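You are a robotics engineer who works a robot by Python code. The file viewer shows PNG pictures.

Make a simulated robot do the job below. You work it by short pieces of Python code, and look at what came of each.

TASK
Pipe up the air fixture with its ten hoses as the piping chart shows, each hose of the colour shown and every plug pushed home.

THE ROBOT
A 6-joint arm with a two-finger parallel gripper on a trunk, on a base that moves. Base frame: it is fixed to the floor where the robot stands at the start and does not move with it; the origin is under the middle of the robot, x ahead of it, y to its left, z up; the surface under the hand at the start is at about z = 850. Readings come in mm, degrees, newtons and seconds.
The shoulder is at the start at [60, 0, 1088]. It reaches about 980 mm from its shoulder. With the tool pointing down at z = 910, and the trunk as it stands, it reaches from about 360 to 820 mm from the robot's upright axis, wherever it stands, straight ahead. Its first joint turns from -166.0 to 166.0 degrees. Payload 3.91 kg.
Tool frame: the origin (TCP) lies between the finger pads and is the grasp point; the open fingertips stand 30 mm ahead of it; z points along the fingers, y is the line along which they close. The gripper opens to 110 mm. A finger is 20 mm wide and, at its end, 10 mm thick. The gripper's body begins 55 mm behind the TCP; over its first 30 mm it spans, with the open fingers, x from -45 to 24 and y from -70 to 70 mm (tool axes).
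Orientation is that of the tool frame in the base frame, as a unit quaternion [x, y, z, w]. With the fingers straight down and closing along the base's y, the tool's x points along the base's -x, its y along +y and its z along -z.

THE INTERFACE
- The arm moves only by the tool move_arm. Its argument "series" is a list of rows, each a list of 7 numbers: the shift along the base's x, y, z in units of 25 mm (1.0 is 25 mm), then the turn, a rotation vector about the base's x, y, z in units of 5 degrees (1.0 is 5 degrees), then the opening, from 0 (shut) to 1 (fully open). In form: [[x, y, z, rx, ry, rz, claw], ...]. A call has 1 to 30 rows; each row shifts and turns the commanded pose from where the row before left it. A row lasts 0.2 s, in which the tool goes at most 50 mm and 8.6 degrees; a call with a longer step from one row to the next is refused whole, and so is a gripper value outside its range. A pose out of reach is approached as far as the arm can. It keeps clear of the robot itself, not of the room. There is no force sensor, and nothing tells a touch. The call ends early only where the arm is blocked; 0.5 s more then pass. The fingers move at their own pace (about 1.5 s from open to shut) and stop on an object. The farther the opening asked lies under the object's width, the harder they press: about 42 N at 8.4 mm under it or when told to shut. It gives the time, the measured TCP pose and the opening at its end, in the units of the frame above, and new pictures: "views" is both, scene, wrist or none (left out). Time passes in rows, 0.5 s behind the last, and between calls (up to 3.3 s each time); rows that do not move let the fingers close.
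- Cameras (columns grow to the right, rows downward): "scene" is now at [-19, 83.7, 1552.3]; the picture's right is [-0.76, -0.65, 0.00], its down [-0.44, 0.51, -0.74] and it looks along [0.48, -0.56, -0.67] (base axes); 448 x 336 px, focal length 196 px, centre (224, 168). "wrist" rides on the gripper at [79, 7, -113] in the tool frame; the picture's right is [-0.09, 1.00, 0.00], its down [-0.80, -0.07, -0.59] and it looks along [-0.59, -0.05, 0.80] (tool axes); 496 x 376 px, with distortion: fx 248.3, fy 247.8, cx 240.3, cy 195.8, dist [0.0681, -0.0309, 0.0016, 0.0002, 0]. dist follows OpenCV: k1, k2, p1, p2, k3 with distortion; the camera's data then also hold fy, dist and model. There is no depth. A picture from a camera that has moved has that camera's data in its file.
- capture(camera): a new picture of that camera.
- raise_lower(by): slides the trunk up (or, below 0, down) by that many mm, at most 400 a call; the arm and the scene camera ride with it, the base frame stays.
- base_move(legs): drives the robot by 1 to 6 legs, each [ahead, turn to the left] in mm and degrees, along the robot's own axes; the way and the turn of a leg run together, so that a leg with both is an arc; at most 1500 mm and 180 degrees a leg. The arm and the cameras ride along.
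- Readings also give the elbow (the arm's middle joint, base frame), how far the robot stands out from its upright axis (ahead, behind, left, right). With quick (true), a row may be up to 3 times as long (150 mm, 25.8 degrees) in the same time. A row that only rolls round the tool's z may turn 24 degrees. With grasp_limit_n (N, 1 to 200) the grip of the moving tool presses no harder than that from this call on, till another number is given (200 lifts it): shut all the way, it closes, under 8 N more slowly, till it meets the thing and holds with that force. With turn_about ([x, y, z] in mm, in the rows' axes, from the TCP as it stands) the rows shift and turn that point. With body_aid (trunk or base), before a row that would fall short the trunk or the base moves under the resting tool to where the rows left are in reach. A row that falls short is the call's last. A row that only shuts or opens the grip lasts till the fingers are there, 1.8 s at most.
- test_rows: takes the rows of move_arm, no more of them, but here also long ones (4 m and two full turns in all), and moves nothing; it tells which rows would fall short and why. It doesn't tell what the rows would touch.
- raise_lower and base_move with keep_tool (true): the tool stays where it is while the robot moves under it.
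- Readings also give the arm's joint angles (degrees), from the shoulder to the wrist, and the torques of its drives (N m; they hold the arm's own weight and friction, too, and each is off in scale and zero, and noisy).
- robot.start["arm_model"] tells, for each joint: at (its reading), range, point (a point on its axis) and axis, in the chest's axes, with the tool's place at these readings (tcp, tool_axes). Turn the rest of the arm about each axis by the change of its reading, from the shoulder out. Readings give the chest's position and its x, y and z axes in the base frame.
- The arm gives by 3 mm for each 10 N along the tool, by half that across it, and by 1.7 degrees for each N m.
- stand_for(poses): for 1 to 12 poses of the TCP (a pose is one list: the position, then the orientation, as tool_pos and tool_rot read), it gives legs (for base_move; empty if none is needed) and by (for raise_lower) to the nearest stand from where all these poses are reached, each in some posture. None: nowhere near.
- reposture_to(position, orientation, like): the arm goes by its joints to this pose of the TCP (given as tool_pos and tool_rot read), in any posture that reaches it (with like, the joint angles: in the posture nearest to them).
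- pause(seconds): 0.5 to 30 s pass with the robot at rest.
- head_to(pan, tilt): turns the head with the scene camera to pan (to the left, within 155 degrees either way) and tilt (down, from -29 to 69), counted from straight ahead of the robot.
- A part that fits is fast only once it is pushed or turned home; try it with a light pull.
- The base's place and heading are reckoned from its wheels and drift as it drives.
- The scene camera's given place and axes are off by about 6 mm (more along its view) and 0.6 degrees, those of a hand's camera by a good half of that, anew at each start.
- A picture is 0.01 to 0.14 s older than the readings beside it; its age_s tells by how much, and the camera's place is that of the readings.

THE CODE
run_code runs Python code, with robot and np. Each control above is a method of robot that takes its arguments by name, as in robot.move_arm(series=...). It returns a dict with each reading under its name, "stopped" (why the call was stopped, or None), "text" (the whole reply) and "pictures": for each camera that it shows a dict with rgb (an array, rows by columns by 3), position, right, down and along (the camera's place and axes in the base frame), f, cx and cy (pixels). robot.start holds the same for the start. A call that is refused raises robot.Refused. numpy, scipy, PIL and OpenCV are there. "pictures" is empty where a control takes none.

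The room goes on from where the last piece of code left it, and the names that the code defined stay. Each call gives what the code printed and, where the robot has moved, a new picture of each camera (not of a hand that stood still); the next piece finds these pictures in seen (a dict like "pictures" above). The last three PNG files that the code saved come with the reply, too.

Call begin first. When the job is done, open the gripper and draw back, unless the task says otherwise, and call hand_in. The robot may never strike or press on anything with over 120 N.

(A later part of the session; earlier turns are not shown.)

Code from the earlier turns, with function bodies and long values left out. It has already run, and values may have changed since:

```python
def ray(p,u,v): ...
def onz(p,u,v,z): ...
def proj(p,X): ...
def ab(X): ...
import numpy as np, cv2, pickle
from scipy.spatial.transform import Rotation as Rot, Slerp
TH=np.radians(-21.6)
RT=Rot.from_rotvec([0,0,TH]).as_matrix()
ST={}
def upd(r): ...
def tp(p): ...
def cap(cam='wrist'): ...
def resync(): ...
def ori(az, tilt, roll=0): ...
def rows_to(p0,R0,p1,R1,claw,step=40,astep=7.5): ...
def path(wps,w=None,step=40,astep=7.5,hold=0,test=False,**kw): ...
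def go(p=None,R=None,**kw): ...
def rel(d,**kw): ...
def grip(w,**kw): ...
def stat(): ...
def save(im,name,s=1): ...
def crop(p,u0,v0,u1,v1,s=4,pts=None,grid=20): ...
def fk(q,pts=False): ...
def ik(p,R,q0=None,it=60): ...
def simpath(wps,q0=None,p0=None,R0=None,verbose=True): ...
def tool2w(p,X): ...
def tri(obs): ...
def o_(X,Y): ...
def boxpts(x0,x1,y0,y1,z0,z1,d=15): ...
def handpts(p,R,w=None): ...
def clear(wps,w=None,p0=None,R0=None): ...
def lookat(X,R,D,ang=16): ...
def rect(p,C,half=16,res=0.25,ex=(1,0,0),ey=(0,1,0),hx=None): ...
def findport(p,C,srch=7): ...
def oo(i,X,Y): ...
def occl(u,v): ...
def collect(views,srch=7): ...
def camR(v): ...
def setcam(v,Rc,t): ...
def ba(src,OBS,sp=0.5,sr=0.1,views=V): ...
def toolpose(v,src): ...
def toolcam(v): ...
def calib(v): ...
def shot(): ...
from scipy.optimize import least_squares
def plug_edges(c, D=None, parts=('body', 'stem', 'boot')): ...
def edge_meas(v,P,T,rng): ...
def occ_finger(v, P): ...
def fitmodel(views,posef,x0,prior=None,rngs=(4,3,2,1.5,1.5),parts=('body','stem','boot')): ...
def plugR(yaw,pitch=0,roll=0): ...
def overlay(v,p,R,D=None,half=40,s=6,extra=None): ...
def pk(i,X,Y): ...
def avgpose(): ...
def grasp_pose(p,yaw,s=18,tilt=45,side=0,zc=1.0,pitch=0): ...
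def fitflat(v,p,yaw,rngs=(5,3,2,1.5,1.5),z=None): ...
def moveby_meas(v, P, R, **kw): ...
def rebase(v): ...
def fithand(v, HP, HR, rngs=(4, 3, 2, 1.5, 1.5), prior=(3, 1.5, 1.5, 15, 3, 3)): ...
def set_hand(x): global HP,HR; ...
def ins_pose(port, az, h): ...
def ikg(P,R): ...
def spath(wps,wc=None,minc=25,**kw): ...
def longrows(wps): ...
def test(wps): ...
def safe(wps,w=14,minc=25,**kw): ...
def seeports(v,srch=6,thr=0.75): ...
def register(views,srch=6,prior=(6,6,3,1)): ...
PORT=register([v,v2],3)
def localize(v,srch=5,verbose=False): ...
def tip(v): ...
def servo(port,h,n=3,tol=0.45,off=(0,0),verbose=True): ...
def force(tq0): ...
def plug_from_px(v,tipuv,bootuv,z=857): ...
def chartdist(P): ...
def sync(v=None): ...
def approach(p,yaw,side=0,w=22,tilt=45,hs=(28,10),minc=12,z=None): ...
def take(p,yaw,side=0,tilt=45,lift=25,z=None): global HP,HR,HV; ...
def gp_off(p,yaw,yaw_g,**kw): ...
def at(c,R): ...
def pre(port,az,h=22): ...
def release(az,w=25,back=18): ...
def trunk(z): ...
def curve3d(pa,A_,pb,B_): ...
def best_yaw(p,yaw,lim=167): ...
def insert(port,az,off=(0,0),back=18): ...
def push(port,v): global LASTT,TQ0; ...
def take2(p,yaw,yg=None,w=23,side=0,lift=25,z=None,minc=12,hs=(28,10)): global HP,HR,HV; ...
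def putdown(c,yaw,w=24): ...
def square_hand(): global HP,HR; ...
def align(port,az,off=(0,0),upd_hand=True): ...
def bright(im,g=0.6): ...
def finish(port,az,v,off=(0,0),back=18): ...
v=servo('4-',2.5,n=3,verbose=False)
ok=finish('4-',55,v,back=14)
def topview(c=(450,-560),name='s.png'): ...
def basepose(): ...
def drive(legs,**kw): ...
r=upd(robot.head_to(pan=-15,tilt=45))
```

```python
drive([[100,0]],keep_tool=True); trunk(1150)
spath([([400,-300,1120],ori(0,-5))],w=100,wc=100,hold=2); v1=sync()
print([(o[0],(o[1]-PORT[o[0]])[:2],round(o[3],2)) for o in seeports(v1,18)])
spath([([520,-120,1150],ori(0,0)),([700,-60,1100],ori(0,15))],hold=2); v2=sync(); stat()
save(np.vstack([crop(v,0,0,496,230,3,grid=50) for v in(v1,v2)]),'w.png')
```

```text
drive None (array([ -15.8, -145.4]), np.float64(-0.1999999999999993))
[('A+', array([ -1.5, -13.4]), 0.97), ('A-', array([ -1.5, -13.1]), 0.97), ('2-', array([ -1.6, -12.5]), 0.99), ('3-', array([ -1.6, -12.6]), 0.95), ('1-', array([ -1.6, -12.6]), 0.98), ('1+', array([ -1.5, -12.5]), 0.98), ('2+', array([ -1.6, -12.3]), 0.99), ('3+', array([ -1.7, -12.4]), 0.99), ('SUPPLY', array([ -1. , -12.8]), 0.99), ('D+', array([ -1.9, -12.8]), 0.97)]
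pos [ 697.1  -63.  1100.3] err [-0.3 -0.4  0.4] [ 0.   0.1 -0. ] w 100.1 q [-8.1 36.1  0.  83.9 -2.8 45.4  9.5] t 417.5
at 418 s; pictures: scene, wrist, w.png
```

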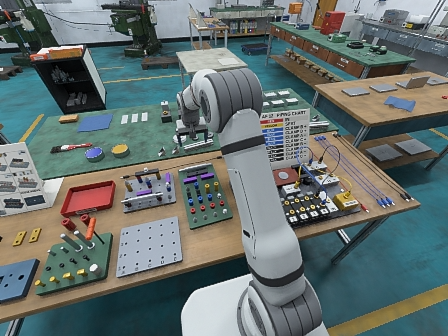

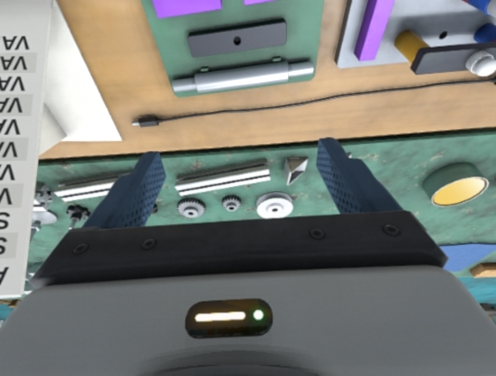

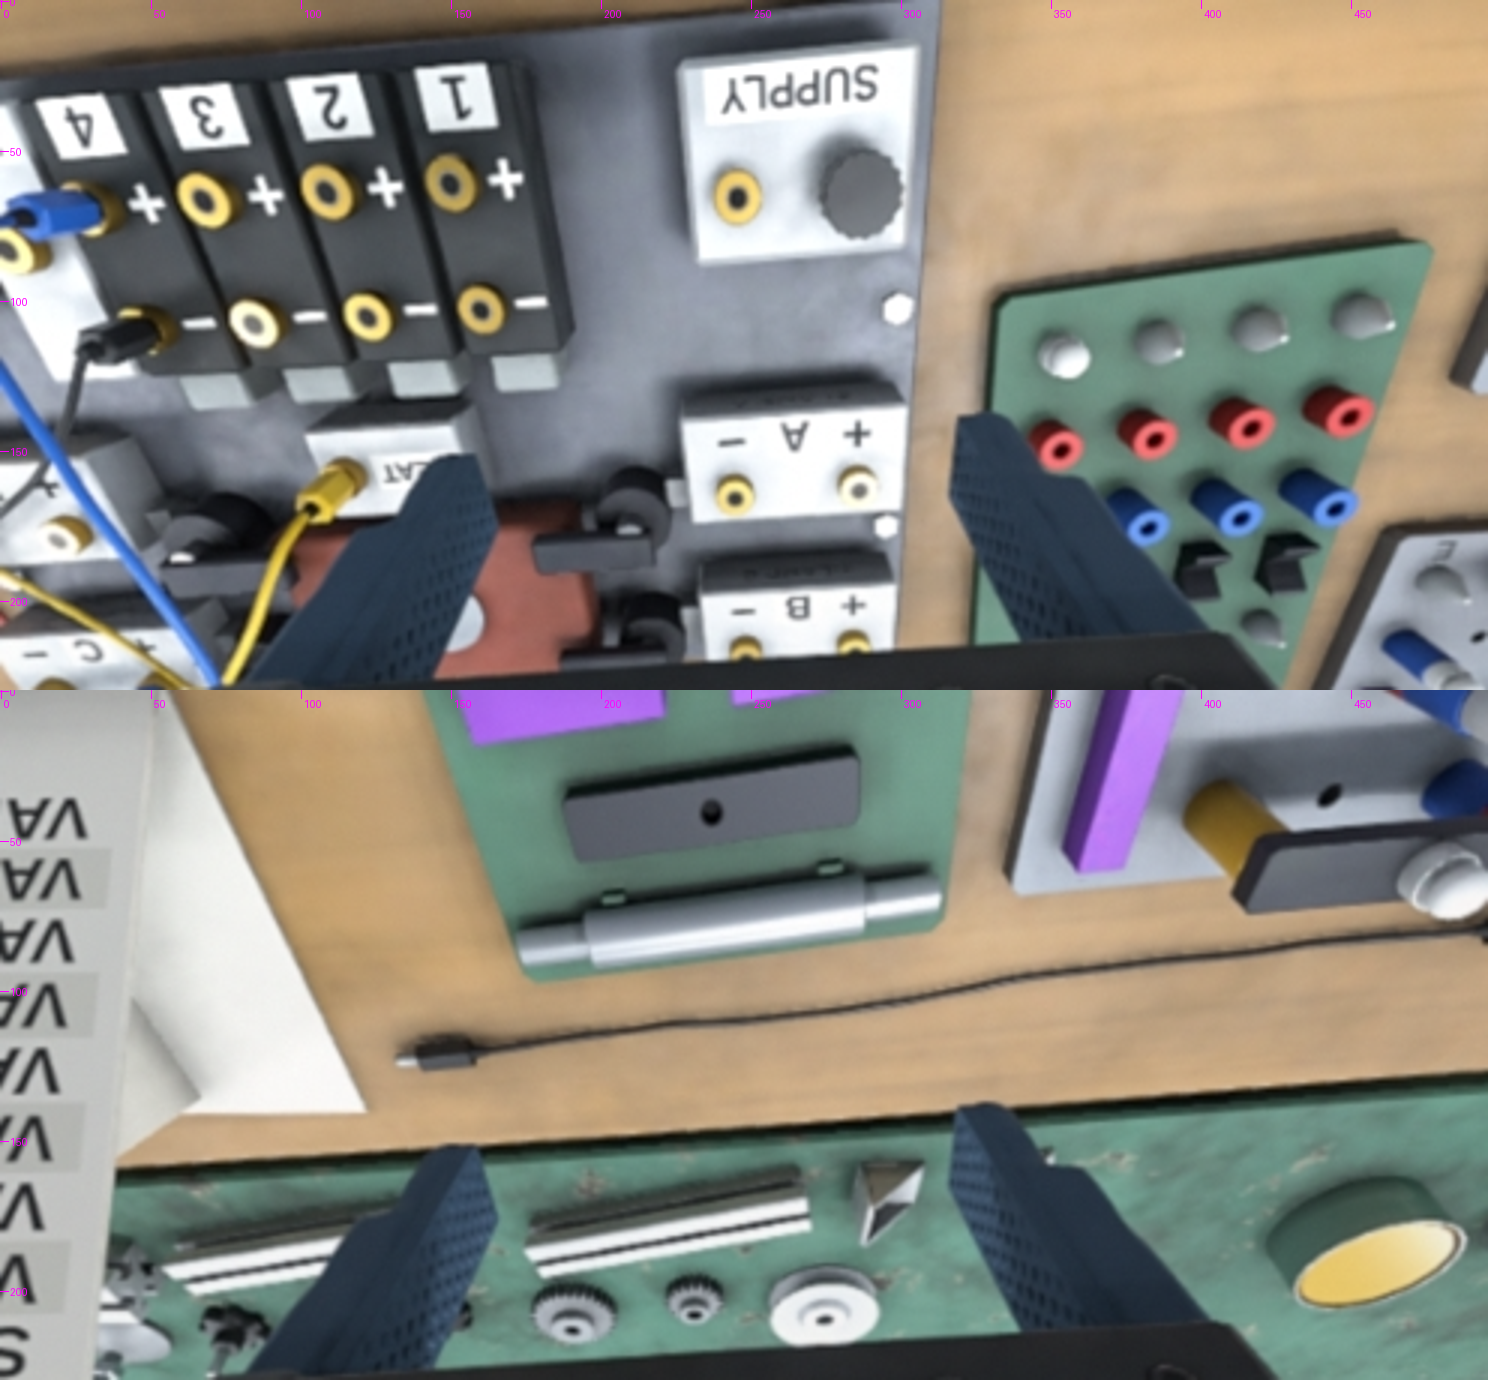

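```python
OFFS=np.zeros(3)
def upd(r):
    ST['r']=r
    ST['pos']=RT.T@np.array(r['tool_pos'])+OFFS; ST['R']=RT.T@Rot.from_quat(r['tool_rot']).as_matrix()
    ST['w']=r['width']; ST['q']=np.array(r['joint angles']); ST['tq']=np.array(r['joint torques'])
    ST['chest']=RT.T@np.array(r['chest position'])+OFFS; ST['cR']=RT.T@np.array(r['chest axes']).T
    return r
def tp(p):
    q=dict(p)
    for k in ('position','right','down','along'): q[k]=RT.T@np.array(p[k])
    q['position']=q['position']+OFFS
    q['tpos']=ST['pos'].copy(); q['tR']=ST['R'].copy(); q['w']=ST['w']
    return q
def basepose():
    x,y,h=ST['r']['robot x, y, heading']; q=RT.T@np.array([x,y,0])+OFFS; return q[:2],round(h-np.degrees(TH),1)
def reframe(views,srch=18,prior=(20,20,1.0,1)):
    global OFFS,RT,TH
    O=[(v,o) for v in views for o in seeports(v,srch,0.88)]; c=np.array([420,-480,912.])
    def T(x,P): return (P-c)@plugR(x[3]).T+c+x[:3]
    f=lambda x:np.concatenate([(proj(v,T(x,PORT[o[0]]))[0]-o[2])/0.4 for v,o in O]+[x/np.array(prior)])
    x0=np.r_[np.median([o[1]-PORT[o[0]] for v,o in O],0),0]
    s=least_squares(f,x0,loss='soft_l1'); x=s.x; print('reframe',np.round(x,2).tolist(),[o[0] for v,o in O],'res',np.round(np.abs(s.fun[:-4]).max()*.4,2))
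    x[2]=0; Rz=plugR(x[3]); OFFS=Rz.T@(OFFS-c-x[:3])+c; TH=TH+np.radians(x[3]); RT=Rot.from_rotvec([0,0,TH]).as_matrix()
    upd(ST['r']); sync()
reframe([v1]); v2=sync()
p,yaw,L=plug_from_px(v2,(132,123),(163,120)); p,yaw,info=fitflat(v2,p,yaw,(3,2,1.5)); print(p,yaw,L,info)
for n,(X,Y,z) in dict(footcorner=(366,1112,852),barR=(520,945,872),barL=(940,900,872),trayR=(535,980,858),trayL=(940,928,858),plateR=(1015,893,862),hoseL=(1480,935,853),edge=(700,1128,850)).items(): print(n,onz(v2,X/3,(Y-690)/3,z))
P_,R_=grasp_pose(p,yaw); wps=[([720,-110,1030],ori(60,-20)),(P_+[0,0,70],R_),(P_,R_)]; simpath(wps); print(clear(wps,24),test(wps))
```

```text
reframe [-1.63, -12.86, -0.46, -0.14] ['A+', 'A-', '2-', '3-', '1-', '1+', '2+', '3+', 'SUPPLY', 'D+'] res 0.19
[ 810.8 -206.   857. ] -94.84924440306548 48.87943274019012 {'n': 54, 'med': 0.42, 'sd': array([0.2, 0.3, 0.7])}
footcorner [ 850.4 -253.4  852. ]
barR [ 753.4 -134.9  872. ]
barL [750.7  45.8 872. ]
trayR [ 777.4 -136.9  858. ]
trayL [770.   51.7 858. ]
plateR [755.9  80.3 862. ]
hoseL [801.6 303.7 853. ]
edge [880.7 -68.7 850. ]
  wp [ 720. -110. 1030.] q [ -6.9  57.8   0.   54.8 -16.2  80.  -48.8] margin 35 err 0.0 jump 6
  wp [ 813.5 -173.9  949.3] q [ -7.7  96.3   0.   -4.8 -43.6  96.8 -80.1] margin -7 err 14.9 jump 25
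  wp [ 813.5 -173.9  879.3] q [ -7.7 101.3   0.   -4.8 -43.   92.9 -76.6] margin -7 err 21.9 jump 25
[(97, 998), (47, 921), (47, 851)] would fall short: row 2, 3 (row 2: the arm is stretched; short by 37.0 mm and 9.0 degrees; no clear posture reaches the last pose from here; it does with the base 100.0 mm ahead and 0.0 to the left; it does with the tool turned by [-9.0, -19.0, 21.0] degrees about the base axes; with body_aid the robot looks for a place from which the rows are in reach)
at 418 s; pictures: scene, wrist
```

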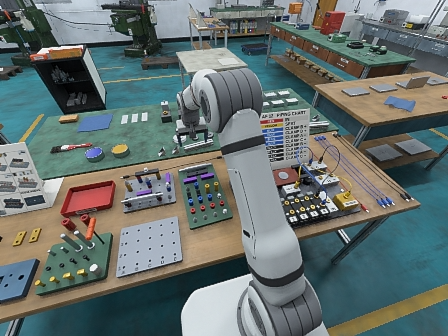

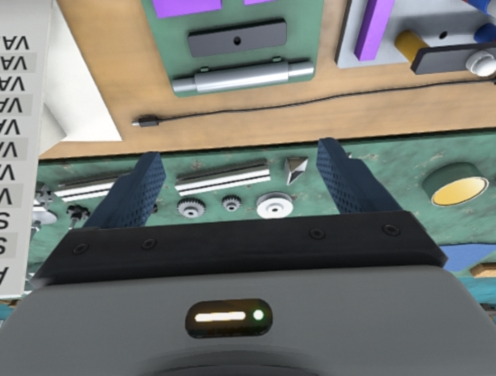

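```python
spath([([680,-110,1050],ori(50,-15))],w=25,wc=100)
drive([[25,0]],keep_tool=True); trunk(1060)
for yg in(yaw,-90,-86,-82):
    P_,R_=gp_off(p,yaw,yg); wps=[([740,-140,1000],ori(75,-30)),(P_+[0,0,60],R_),(P_,R_)]; q,m,e,j=simpath(wps,verbose=False); print(round(yg),q,round(m),round(e,1),clear(wps,24),test(wps)[:60])
```

```text
drive None (array([   9. , -132.1]), np.float64(0.0))
-95 [ -7.9  79.1   0.   28.6 -43.8  86.1 -68.8] 26 0.1 [(77, 969), (47, 911), (47, 851)] every row is in reach
-90 [ -8.1  74.3   0.   38.8 -45.5  79.2 -68.1] 32 0.0 [(77, 969), (46, 911), (46, 851)] every row is in reach
-86 [ -8.2  71.3   0.   45.  -47.1  74.3 -68.2] 32 0.0 [(77, 969), (44, 911), (44, 851)] every row is in reach
-82 [ -8.2  68.8   0.   50.4 -48.9  69.8 -68.5] 32 0.0 [(77, 969), (43, 911), (43, 851)] every row is in reach
at 423 s; pictures: scene, wrist
```

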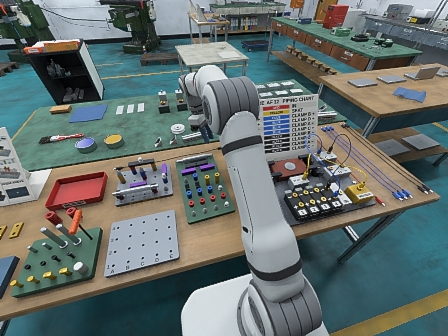

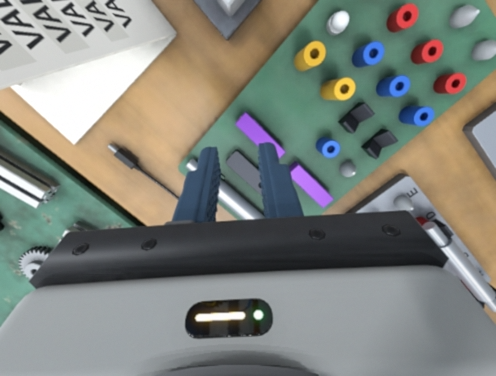

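```python
P_,R_=gp_off(p,yaw,-90); spath([([740,-140,1000],ori(75,-30)),(P_+[0,15,60],R_)],hold=2); v=sync()
p,yaw,info=fitflat(v,p,yaw,(6,4,3,2,1.5)); print(p,yaw,info); save(overlay(v,p,plugR(yaw),s=5),'s.png')
take2(p,yaw,-90,w=24)
```

```text
[ 812.4 -206.3  857. ] -89.00602068591272 {'n': 61, 'med': 0.22, 'sd': array([0.1, 0.1, 0.3])}
  h 28 d [-0.5  0.2  0. ] 0.5 66 0.17
  h 10 d [ 0.  -0.7  0. ] -0.6 64 0.21
  touch [(2.9, 0.4), (0.1, -0.0), (0.2, 0.1), (0.3, 1.7), (0.5, 4.9)] closed -0.3 5.2 HP [ 8.3  0.  38.7] 67 0.28
  w 14.4 inhand [ 0.7 -0.7 -0.1 -5.2 -0.1 -0.7] 49 0.23
  w 14.4 lifted [-0.2 -0.5 -0.1  3.1  0.1 -1.2] 48 0.24 HP [ 8.8 -0.1 39.2]
at 431 s; pictures: scene, wrist, s.png, w.png
```

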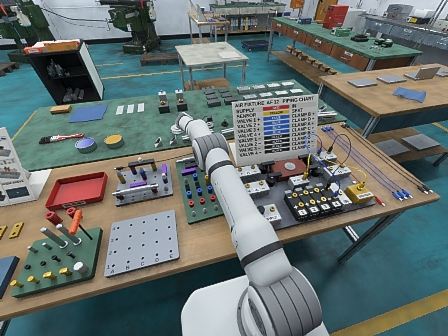

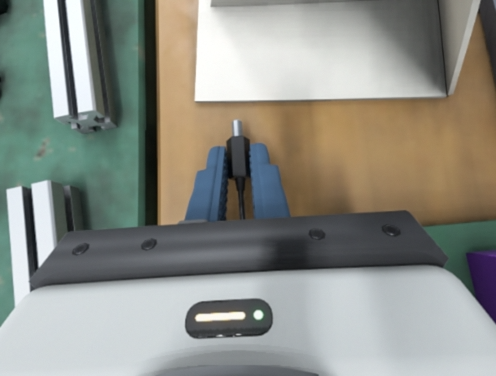

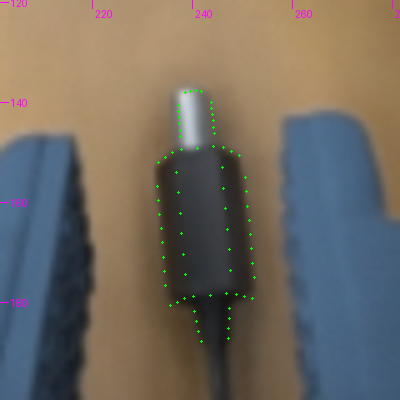

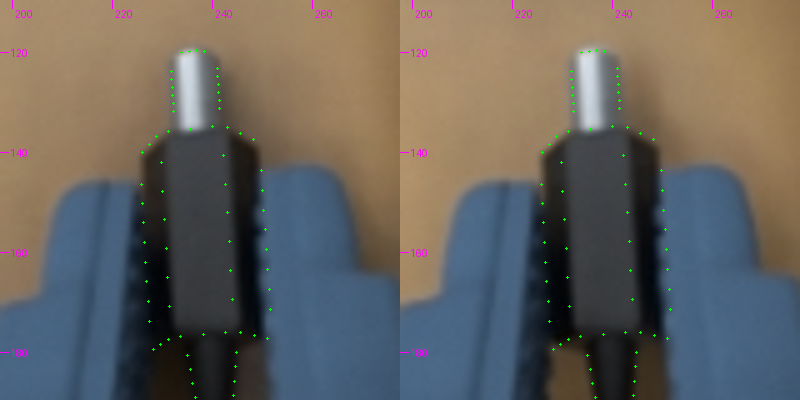

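```python
Rg=ST['cRot'].copy()
def rollb(a): return Rot.from_euler('y',-a,degrees=True).as_matrix()@Rg
spath([at([812,-170,960],rollb(8)),at([812,-130,1060],rollb(25))],step=18,astep=5); trunk(1180)
r=upd(robot.head_to(pan=5,tilt=30))
wps=[at([812,-90,1170],rollb(45)),at([812,-60,1280],rollb(62))]; simpath(wps)
spath(wps,step=15,astep=5,hold=2); s1=cap('scene'); save(crop(s1,100,60,320,240,5),'s.png')
```

```text
wp [ 796.8  -56.  1185.1] q [-19.7  46.9   0.   70.8 -68.2  63.8 -17. ] margin 51 err 0.0 jump 5
  wp [ 793.  -26. 1290.] q [-23.   40.6   0.   71.1 -77.6  66.2  -4.8] margin 49 err 0.0 jump 5
at 442 s; pictures: scene, wrist, s.png
```

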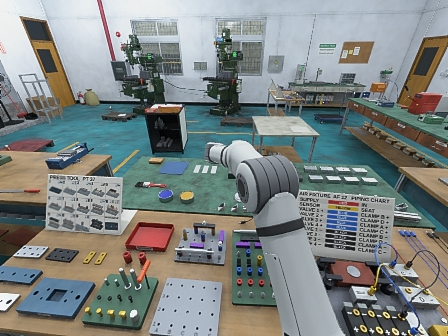

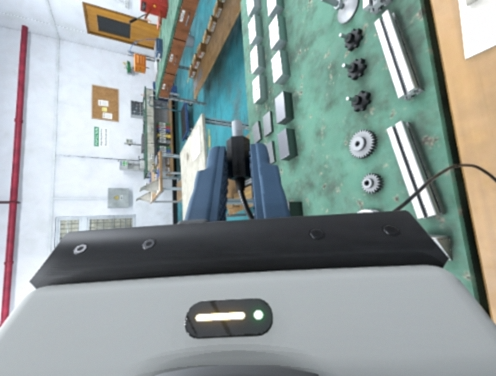

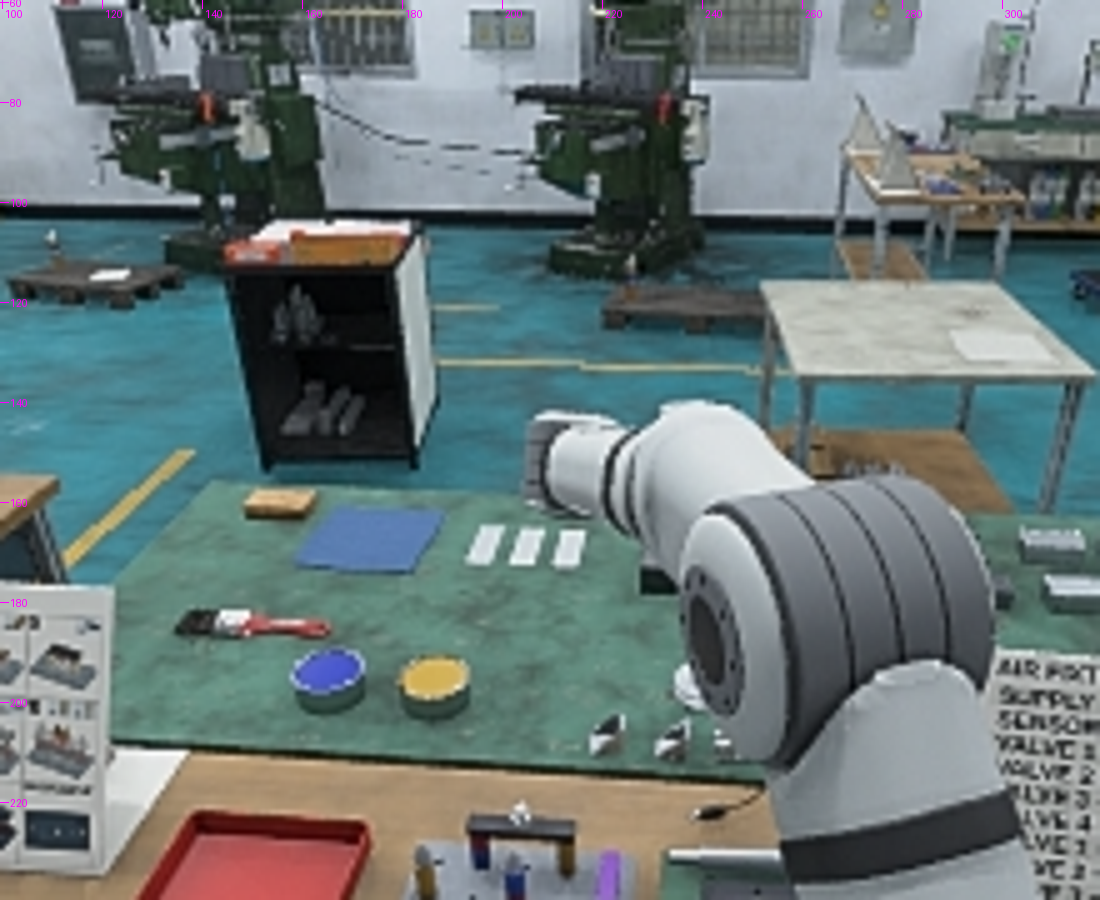

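```python
wps=[at([812,-50,1400],rollb(72)),at([805,-50,1500],rollb(80))]
spath(wps,step=10,astep=5,hold=5); s1=cap('scene'); v1=shot()
wps=[at([640,-60,1520],rollb(60)),at([480,-100,1510],rollb(40))]; simpath(wps)
spath(wps,step=10,astep=3,hold=5); s2=cap('scene'); v2=shot()
save(np.hstack([crop(s,170,60,320,300,4) for s in(s1,s2)]),'s.png')
```

```text
wp [ 621.4  -26.  1530.6] q [-30.6  12.8   0.   76.7 -68.9  80.3 -26.4] margin 35 err 0.0 jump 5
  wp [ 466.1  -66.  1526.4] q [-34.9  -5.1   0.   92.4 -57.3  93.  -41.4] margin 22 err 0.0 jump 5
at 457 s; pictures: scene, wrist, s.png
```

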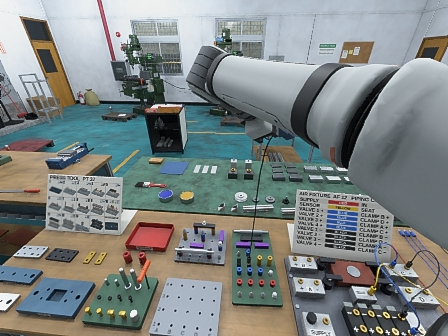

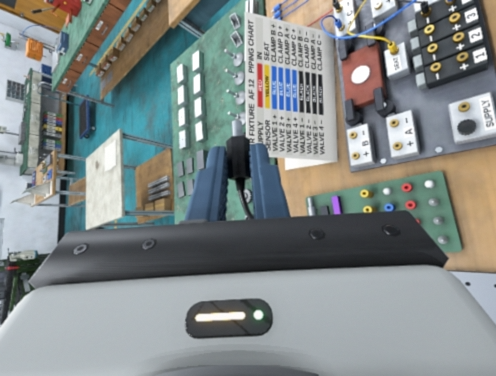

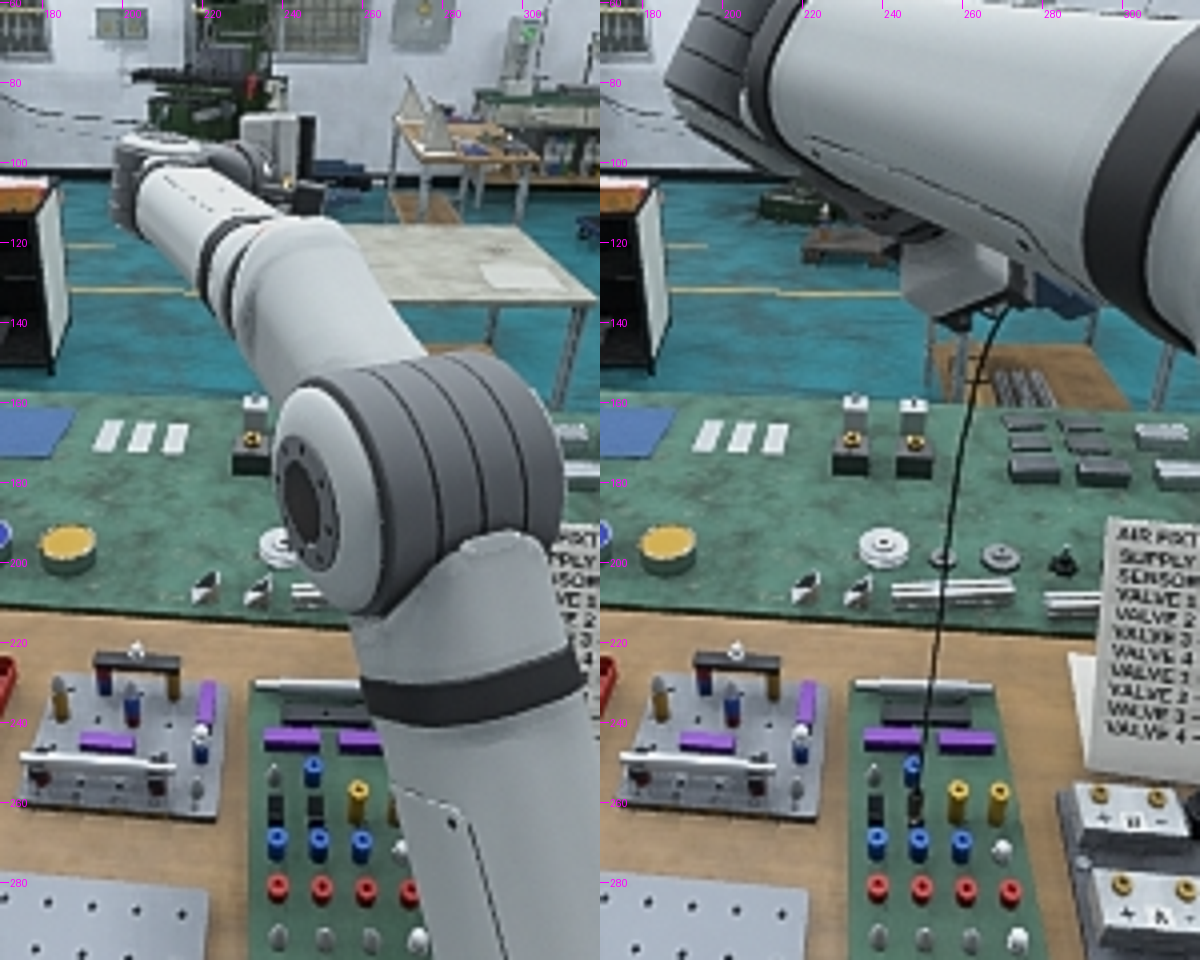

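```python
def ona(p,u,v,a):
    o,d=ray(p,u,v); return o+d*(a-o[0])/d[0]
print('tip',ona(s2,248.7,265.5,485),'mid',ona(s2,257,190,485))
drive([[-130,0]]); r=upd(robot.head_to(pan=0,tilt=50)); upd(robot.pause(seconds=3)); s3=cap('scene'); v=sync(); stat()
print('tray front',onz(s2,233,307,858),onz(s2,280,307,858))
save(crop(s3,150,100,350,280,5),'s.png')
```

```text
tip [485.  -27.4 984.8] mid [ 485.   -29.1 1331.5]
drive None (array([-116.7, -130.7]), np.float64(-0.4))
pos [ 335.7  -64.4 1526.3] err [ 0.6  1.4 -0.2] [-0.  0.  0.] w 14.4 q [-35.1  -5.3   0.   92.3 -56.9  93.5 -41.5] t 463.9
tray front [400.2  24.4 858. ] [ 414.4 -148.2  858. ]
at 464 s; pictures: scene, wrist, s.png
```

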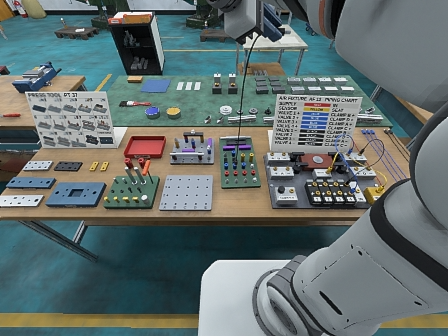

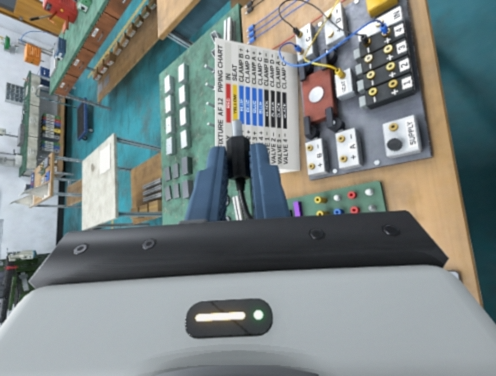

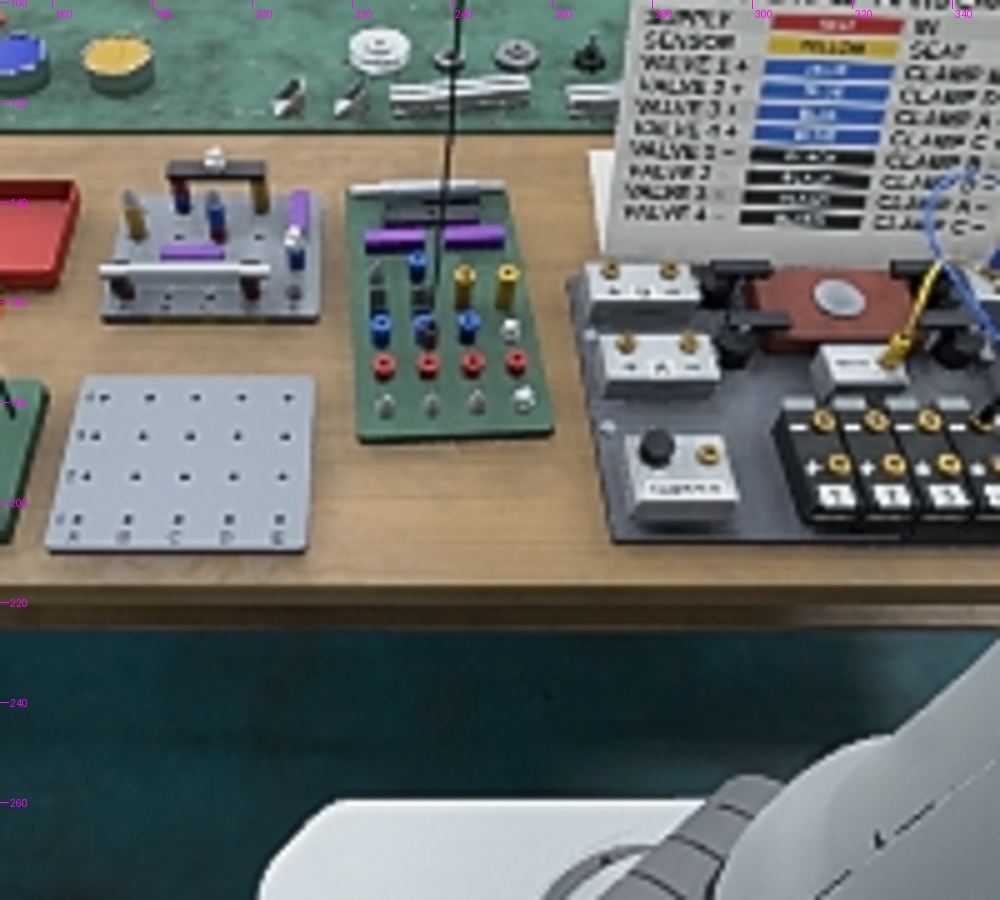

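```python
wps=[at([325,-100,1430],rollb(30)),at([322,-100,1372],rollb(22)),at([322,-130,1335],rollb(15)),at([322,-190,1270],rollb(5)),at([330,-260,1190],ori(70,-30))]
simpath(wps)
spath(wps[:1],step=8,astep=3,hold=8); spath(wps[1:],step=8,astep=4,hold=3); s3=cap('scene'); save(crop(s3,150,100,350,280,5),'s.png')
```

```text
wp [ 314.2  -66.  1448.5] q [-35.2  -6.    0.  103.  -51.5  92.2 -40.1] margin 22 err 0.0 jump 4
  wp [ 313.9  -66.  1391.9] q [-33.7  -3.3   0.  107.7 -47.4  90.  -41.1] margin 22 err 0.0 jump 4
  wp [ 316.3  -96.  1355.7] q [-28.4  -2.3   0.  111.4 -45.4  86.4 -46.3] margin 22 err 0.0 jump 4
  wp [ 320.  -156.  1291.4] q [-18.5   0.8   0.  117.7 -44.8  78.8 -53.7] margin 22 err 0.0 jump 4
  wp [ 339.2 -234.4 1219.5] q [  0.5   9.6   0.  113.6 -30.1  70.3 -57.1] margin 22 err 0.0 jump 4
at 481 s; pictures: scene, wrist, s.png
```

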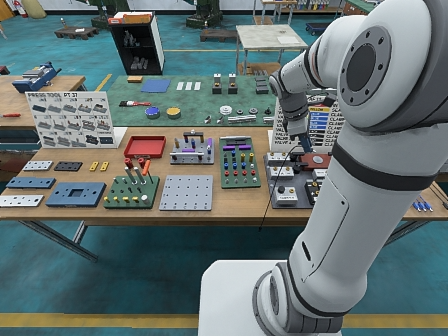

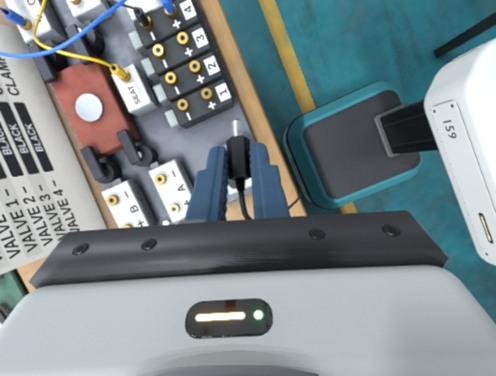

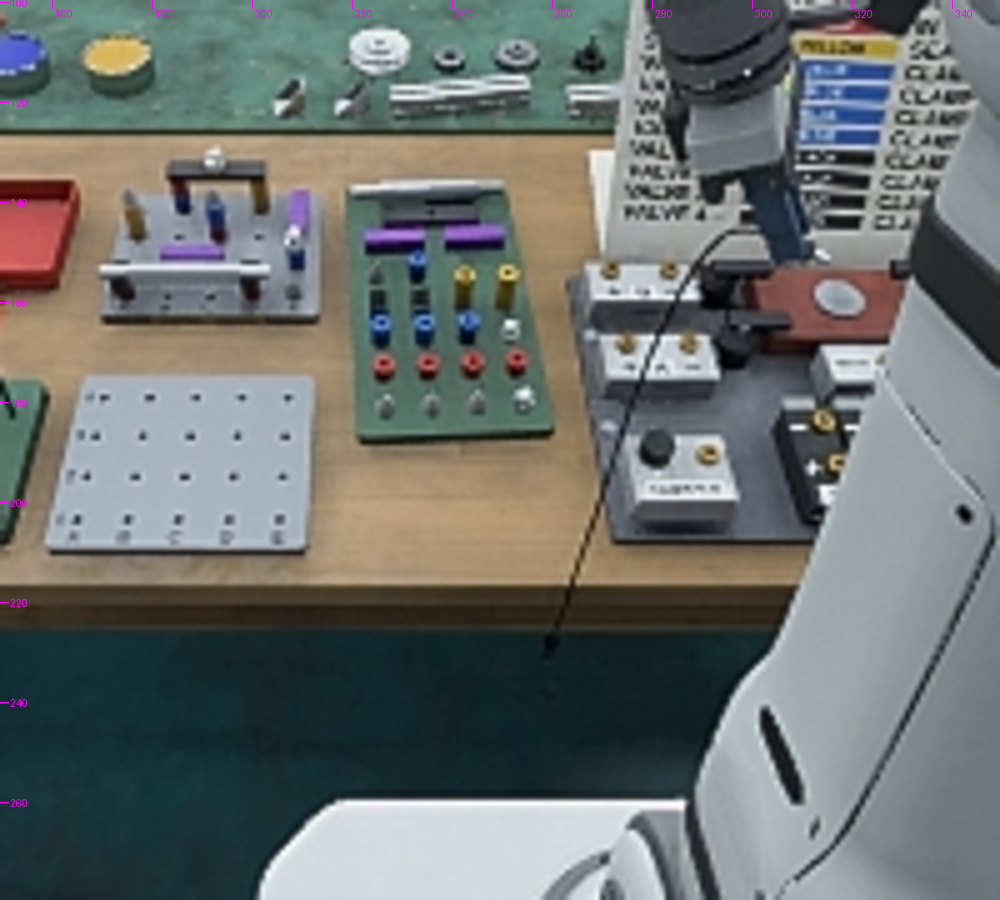

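```python
wps=[at([290,-220,1260],rollb(0)),at([280,-190,1400],rollb(15)),at([300,-120,1440],rollb(15)),at([345,-70,1420],rollb(15))]
simpath(wps); spath(wps,step=8,astep=4,hold=10); upd(robot.pause(seconds=4)); s1=cap('scene')
spath([at([345,-70,1385],rollb(15))],step=5,hold=10); s2=cap('scene')
spath([at([345,-100,1370],rollb(15)),at([345,-150,1358],rollb(12))],step=6,hold=2); s3=cap('scene')
save(np.hstack([crop(s,200,130,290,230,5) for s in(s1,s2,s3)]),'s.png')
```

```text
wp [ 289.9 -186.  1281.5] q [-14.8  -2.2   0.  122.5 -44.4  78.2 -58.6] margin 24 err 0.0 jump 3
  wp [ 274.3 -156.  1420.7] q [-22.4 -12.8   0.  111.3 -46.4  89.7 -57.9] margin 24 err 0.0 jump 3
  wp [ 294.3  -86.  1460.7] q [-31.4  -5.7   0.   98.6 -45.3 100.  -55.7] margin 15 err 0.0 jump 5
  wp [ 339.3  -36.  1440.7] q [-34.    3.5   0.   91.7 -44.5 100.1 -52.2] margin 15 err 0.0 jump 5
at 505 s; pictures: scene, wrist, s.png
```

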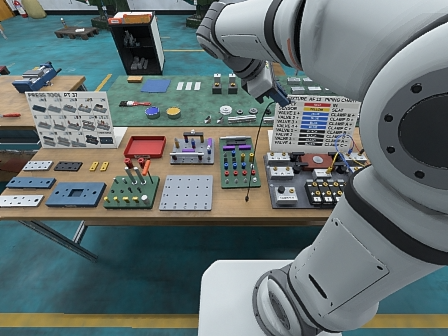

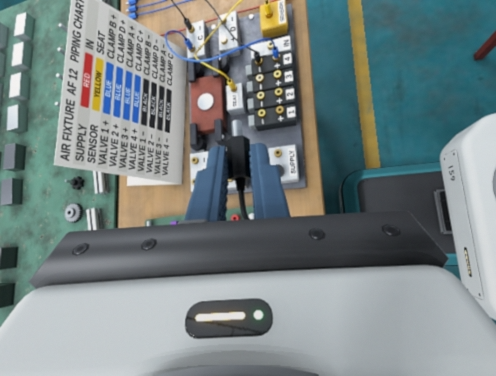

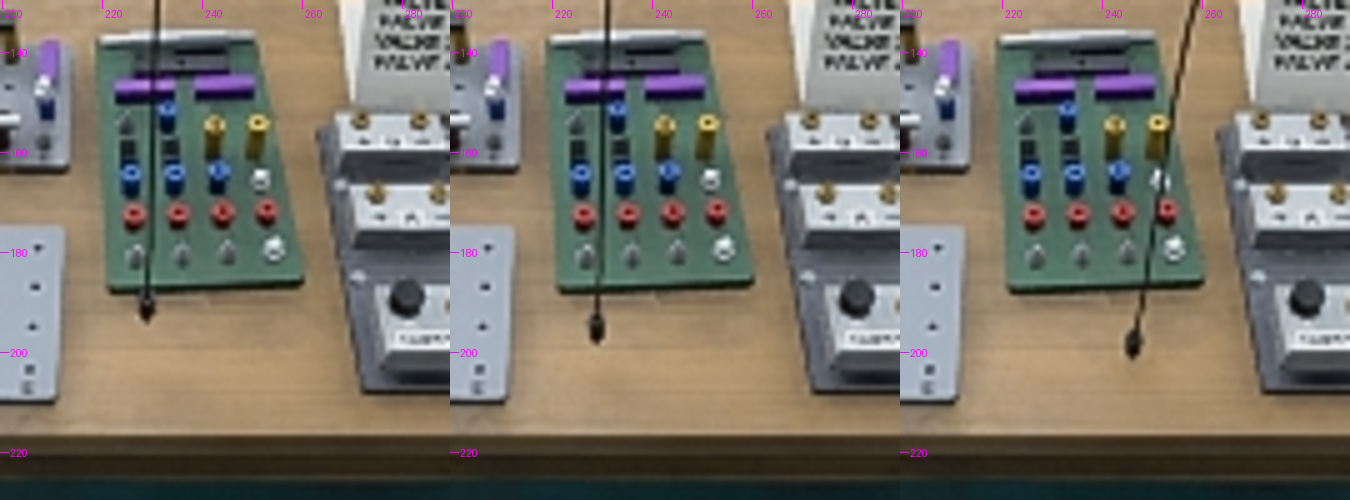

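```python
def shifted(s,d): q=dict(s); q['position']=s['position']-np.array(d,float); return q
obs=[(shifted(s1,[0,0,0]),200+147/5-.5,130+322/5-.5),(shifted(s2,[0,0,-35]),200+147/5-.5,130+345/5-.5),(shifted(s3,[0,-80,-62]),200+233/5-.5,130+360/5-.5)]
print(tri(obs))
for z in(900,880,860,850): print(onz(s3,*obs[2][1:],z))
r=upd(robot.head_to(pan=-60,tilt=55)); s4=tp(r['pictures']['scene']); r=upd(robot.head_to(pan=50,tilt=55)); s5=tp(r['pictures']['scene']); print(s4['position'],s5['position'])
ims=[]
for s in(s4,s5):
    c=proj(s,[320,-75,870])[0].astype(int); print(c); ims.append(crop(s,c[0]-45,c[1]-60,c[0]+45,c[1]+40,5))
save(np.hstack(ims),'s.png')
```

```text
(array([344.3,  -5.3, 908.3]), [0.2, 0.2, 0.1])
[312.5 -77.8 900. ]
[324.1 -80.4 880. ]
[335.8 -83.  860. ]
[341.6 -84.4 850. ]
[-157.4  -45.7 1625.8] [-146.    77.1 1625.8]
[121 223]
[346 243]
at 509 s; pictures: scene, wrist, s.png
```

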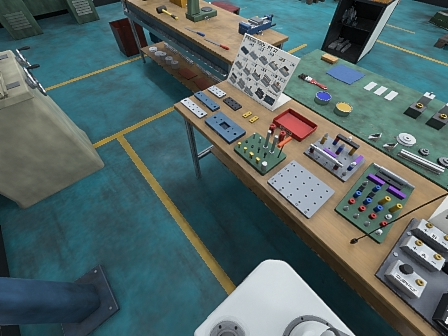

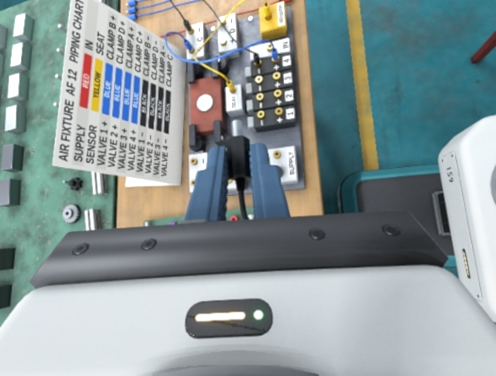

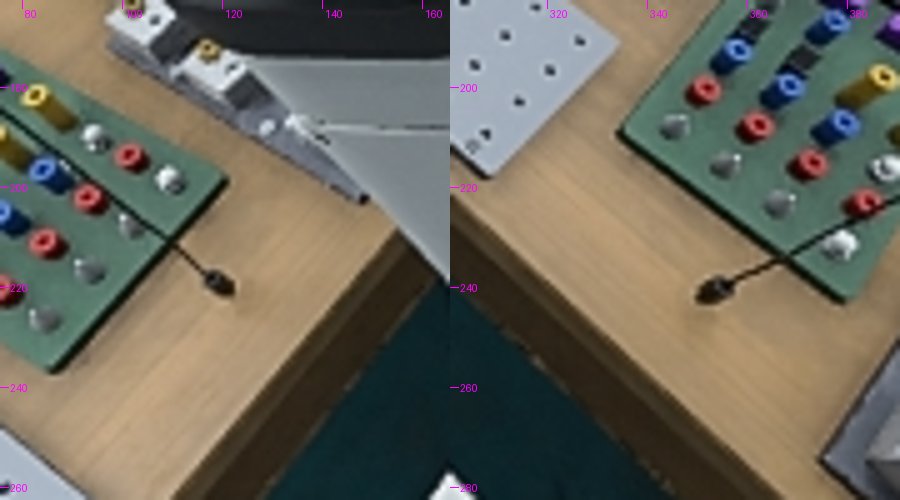

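```python
upd(robot.head_to(pan=0,tilt=50))
spath([at([345,-150,1385],rollb(12)),at([345,-40,1385],rollb(12))],step=8,hold=12); ims=[]
for c in([345,-50,1362],[345,-75,1345],[345,-105,1325],[345,-140,1300]):
    spath([at(c,rollb(12))],step=6); s=cap('scene'); ims.append(crop(s,205,170,275,220,5))
save(np.hstack(ims),'s.png')
```

```text
at 524 s; pictures: scene, wrist, s.png
```

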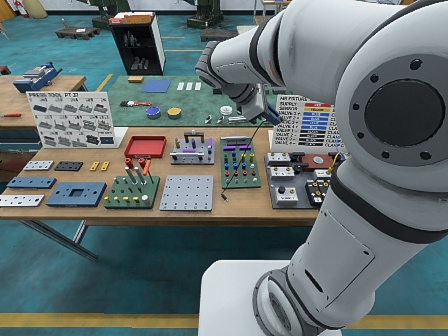

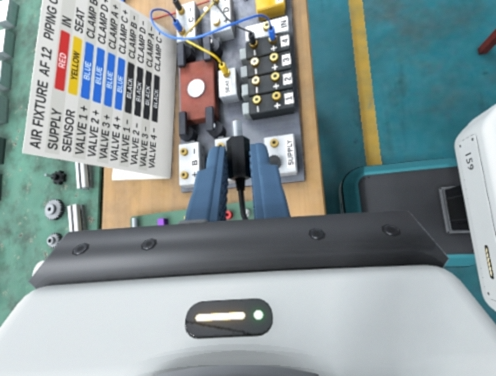

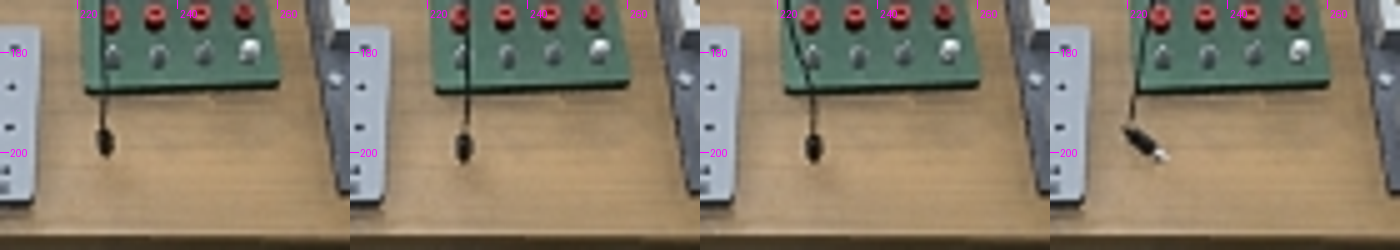

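```python
ims=[]
for c,a in(([340,-200,1285],8),([335,-270,1255],4),([335,-330,1215],0),([335,-380,1180],0)):
    spath([at(c,rollb(a))],step=8); s=cap('scene'); ims.append(crop(s,205,170,275,220,5))
save(np.hstack(ims),'s.png')
```

```text
at 536 s; pictures: scene, wrist, s.png
```

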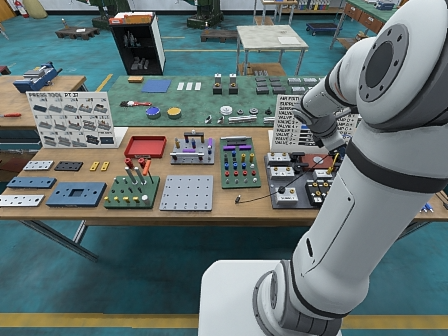

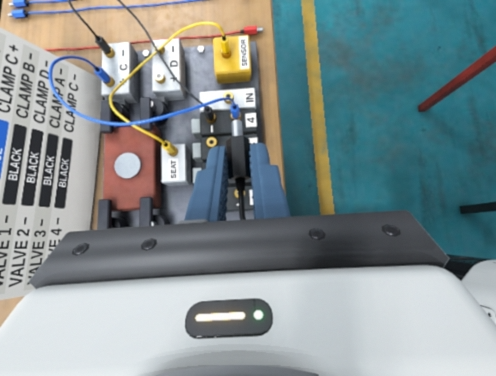

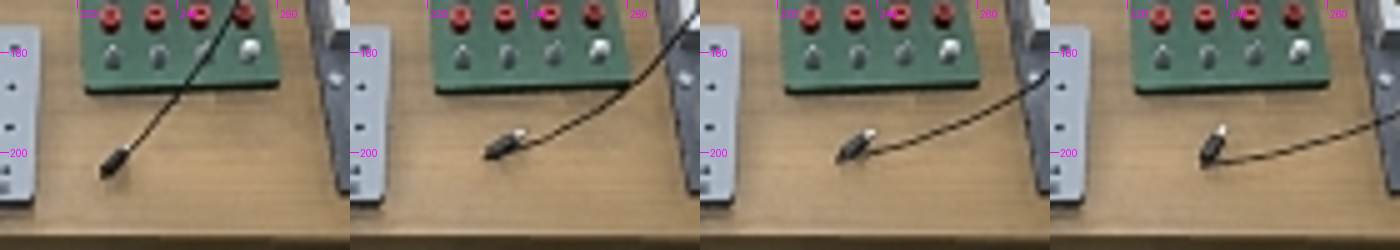

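```python
ims=[]
for c,R in(([335,-420,1170],rollb(0)),([335,-455,1160],rollb(0)),([345,-430,1110],ori(50,-20)),([360,-400,1060],ori(15,10))):
    spath([at(c,R)],step=8,astep=4); s=cap('scene'); ims.append(crop(s,215,170,285,220,5))
save(np.hstack(ims),'s.png')
```

```text
at 545 s; pictures: scene, wrist, s.png
```

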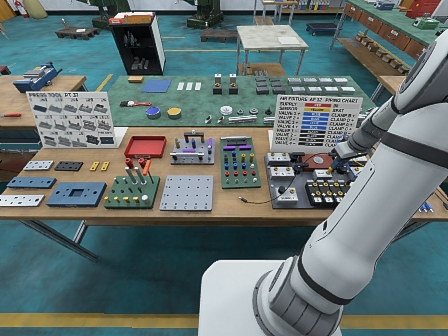

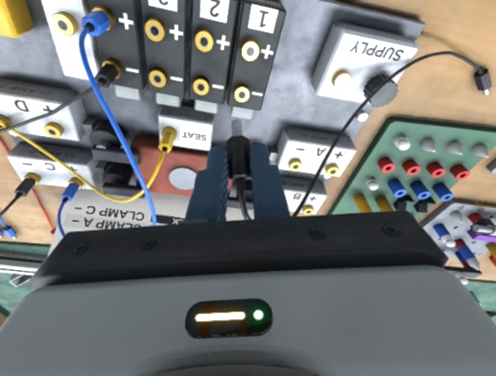

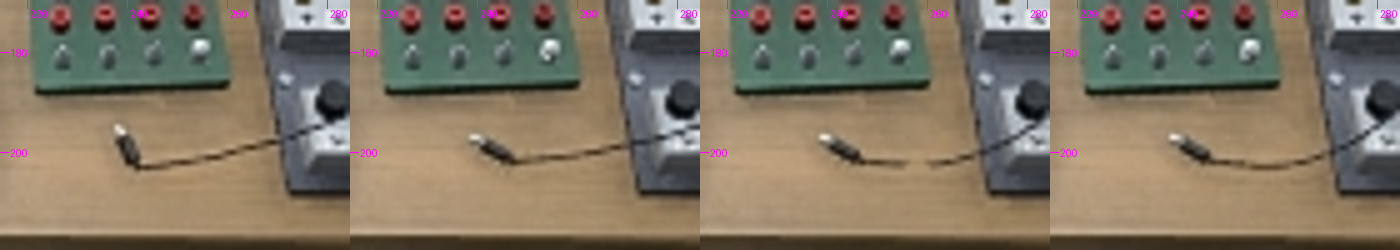

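```python
v=sync(); reframe([v],10); trunk(1080)
wps=[at([385,-388,1010],ori(0,35)),pre('1-',0,45)]; simpath(wps)
spath(wps,step=12,astep=5,hold=2); v=sync(); save(v,'s.png',1.5)
ok=insert('1-',0,back=18); print(ok)
```

```text
reframe [1.9, -0.97, -1.12, -0.15] ['A+', 'A-', '2-', '3-', '1-', '1+', '2+', '3+', 'IN', 'D+'] res 0.15
  wp [ 369.8 -387.9 1047.2] q [ 39.   12.9   0.  124.4  57.8  25.4 -88.9] margin 23 err 0.1 jump 14
  wp [ 372.7 -386.1 1004.4] q [  41.1   18.5    0.   130.6  101.4   28.5 -134.7] margin 16 err 0.1 jump 24
  hand [-0.6  0.1 -0.   5.6 -0.   0.1] 42 0.35
  aligned [ 0.  -0.6  2.8] ['2-', '3-', '1+', '2+', '3+', 'SUPPLY']
  push [(-0.1, 0), (-1.5, 2), (-2.5, 3), (-4.4, 5), (-6.1, 6), (-7.2, 10), (-10.7, 11), (-12.0, 12), (-12.1, 17), (-12.0, 22)] xy [ 0.3 -0. ]
  pull [  0.1   0.  -12.1] [-1.1 -1.2 -8.4]
True
at 563 s; pictures: scene, wrist, s.png, w.png
```

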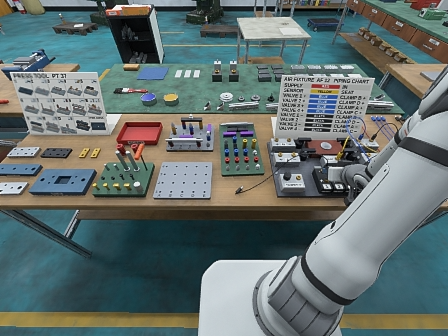

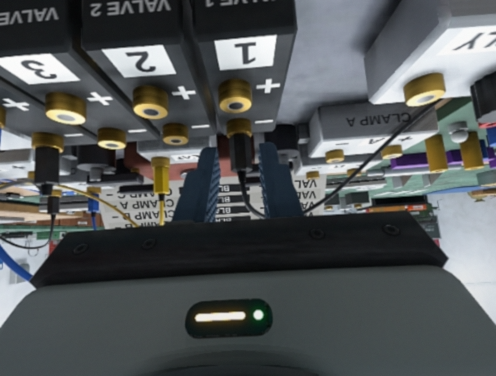

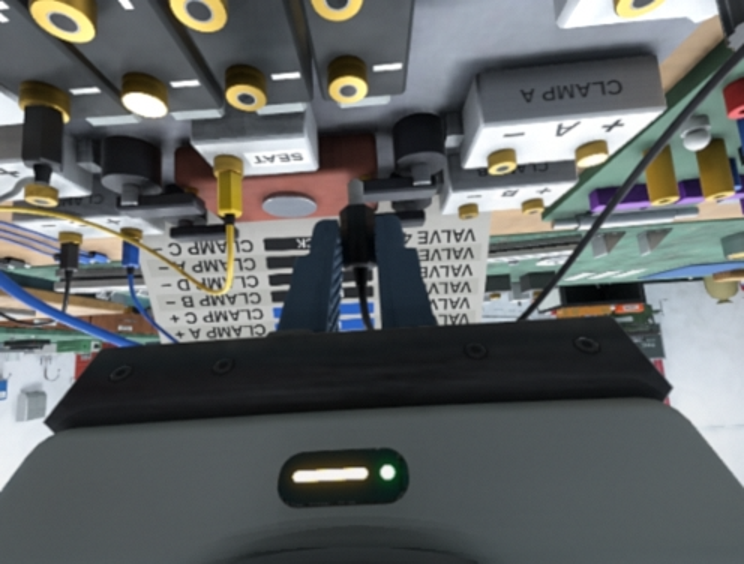

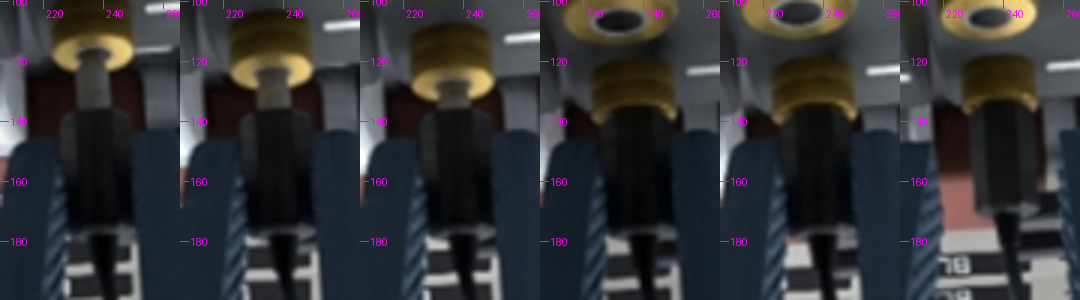

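```python
spath([(ST['cpos']+[-25,0,20],None,12),([320,-386,1060],ori(0,20))],hold=1); sc=cap('scene')
g=onz(sc,*(np.array([239.5,191])),857); print(g)
P_,R_=grasp_pose([345,-60,857],55)
wps=[([320,-250,1120],ori(-50,0)),(P_+[0,0,110],R_),(P_+[-10,-15,60],R_)]; simpath(wps)
spath(wps,w=24,hold=2); v=sync(); save(crop(v,140,40,340,220,5),'w.png')
```

```text
[327.1 -45.4 857. ]
  wp [ 320. -250. 1120.] q [ 17.    3.5   0.  116.6  -0.   59.8  32.8] margin 25 err 0.0 jump 12
  wp [326.6 -86.3 989.3] q [ 13.4  14.3   0.  142.6  86.5  41.3  33.7] margin 4 err 0.0 jump 12
  wp [ 316.6 -101.3  939.3] q [ 16.5  22.6   0.  144.2  94.7  42.3  18.7] margin 3 err 0.0 jump 12
at 570 s; pictures: scene, wrist, w.png
```

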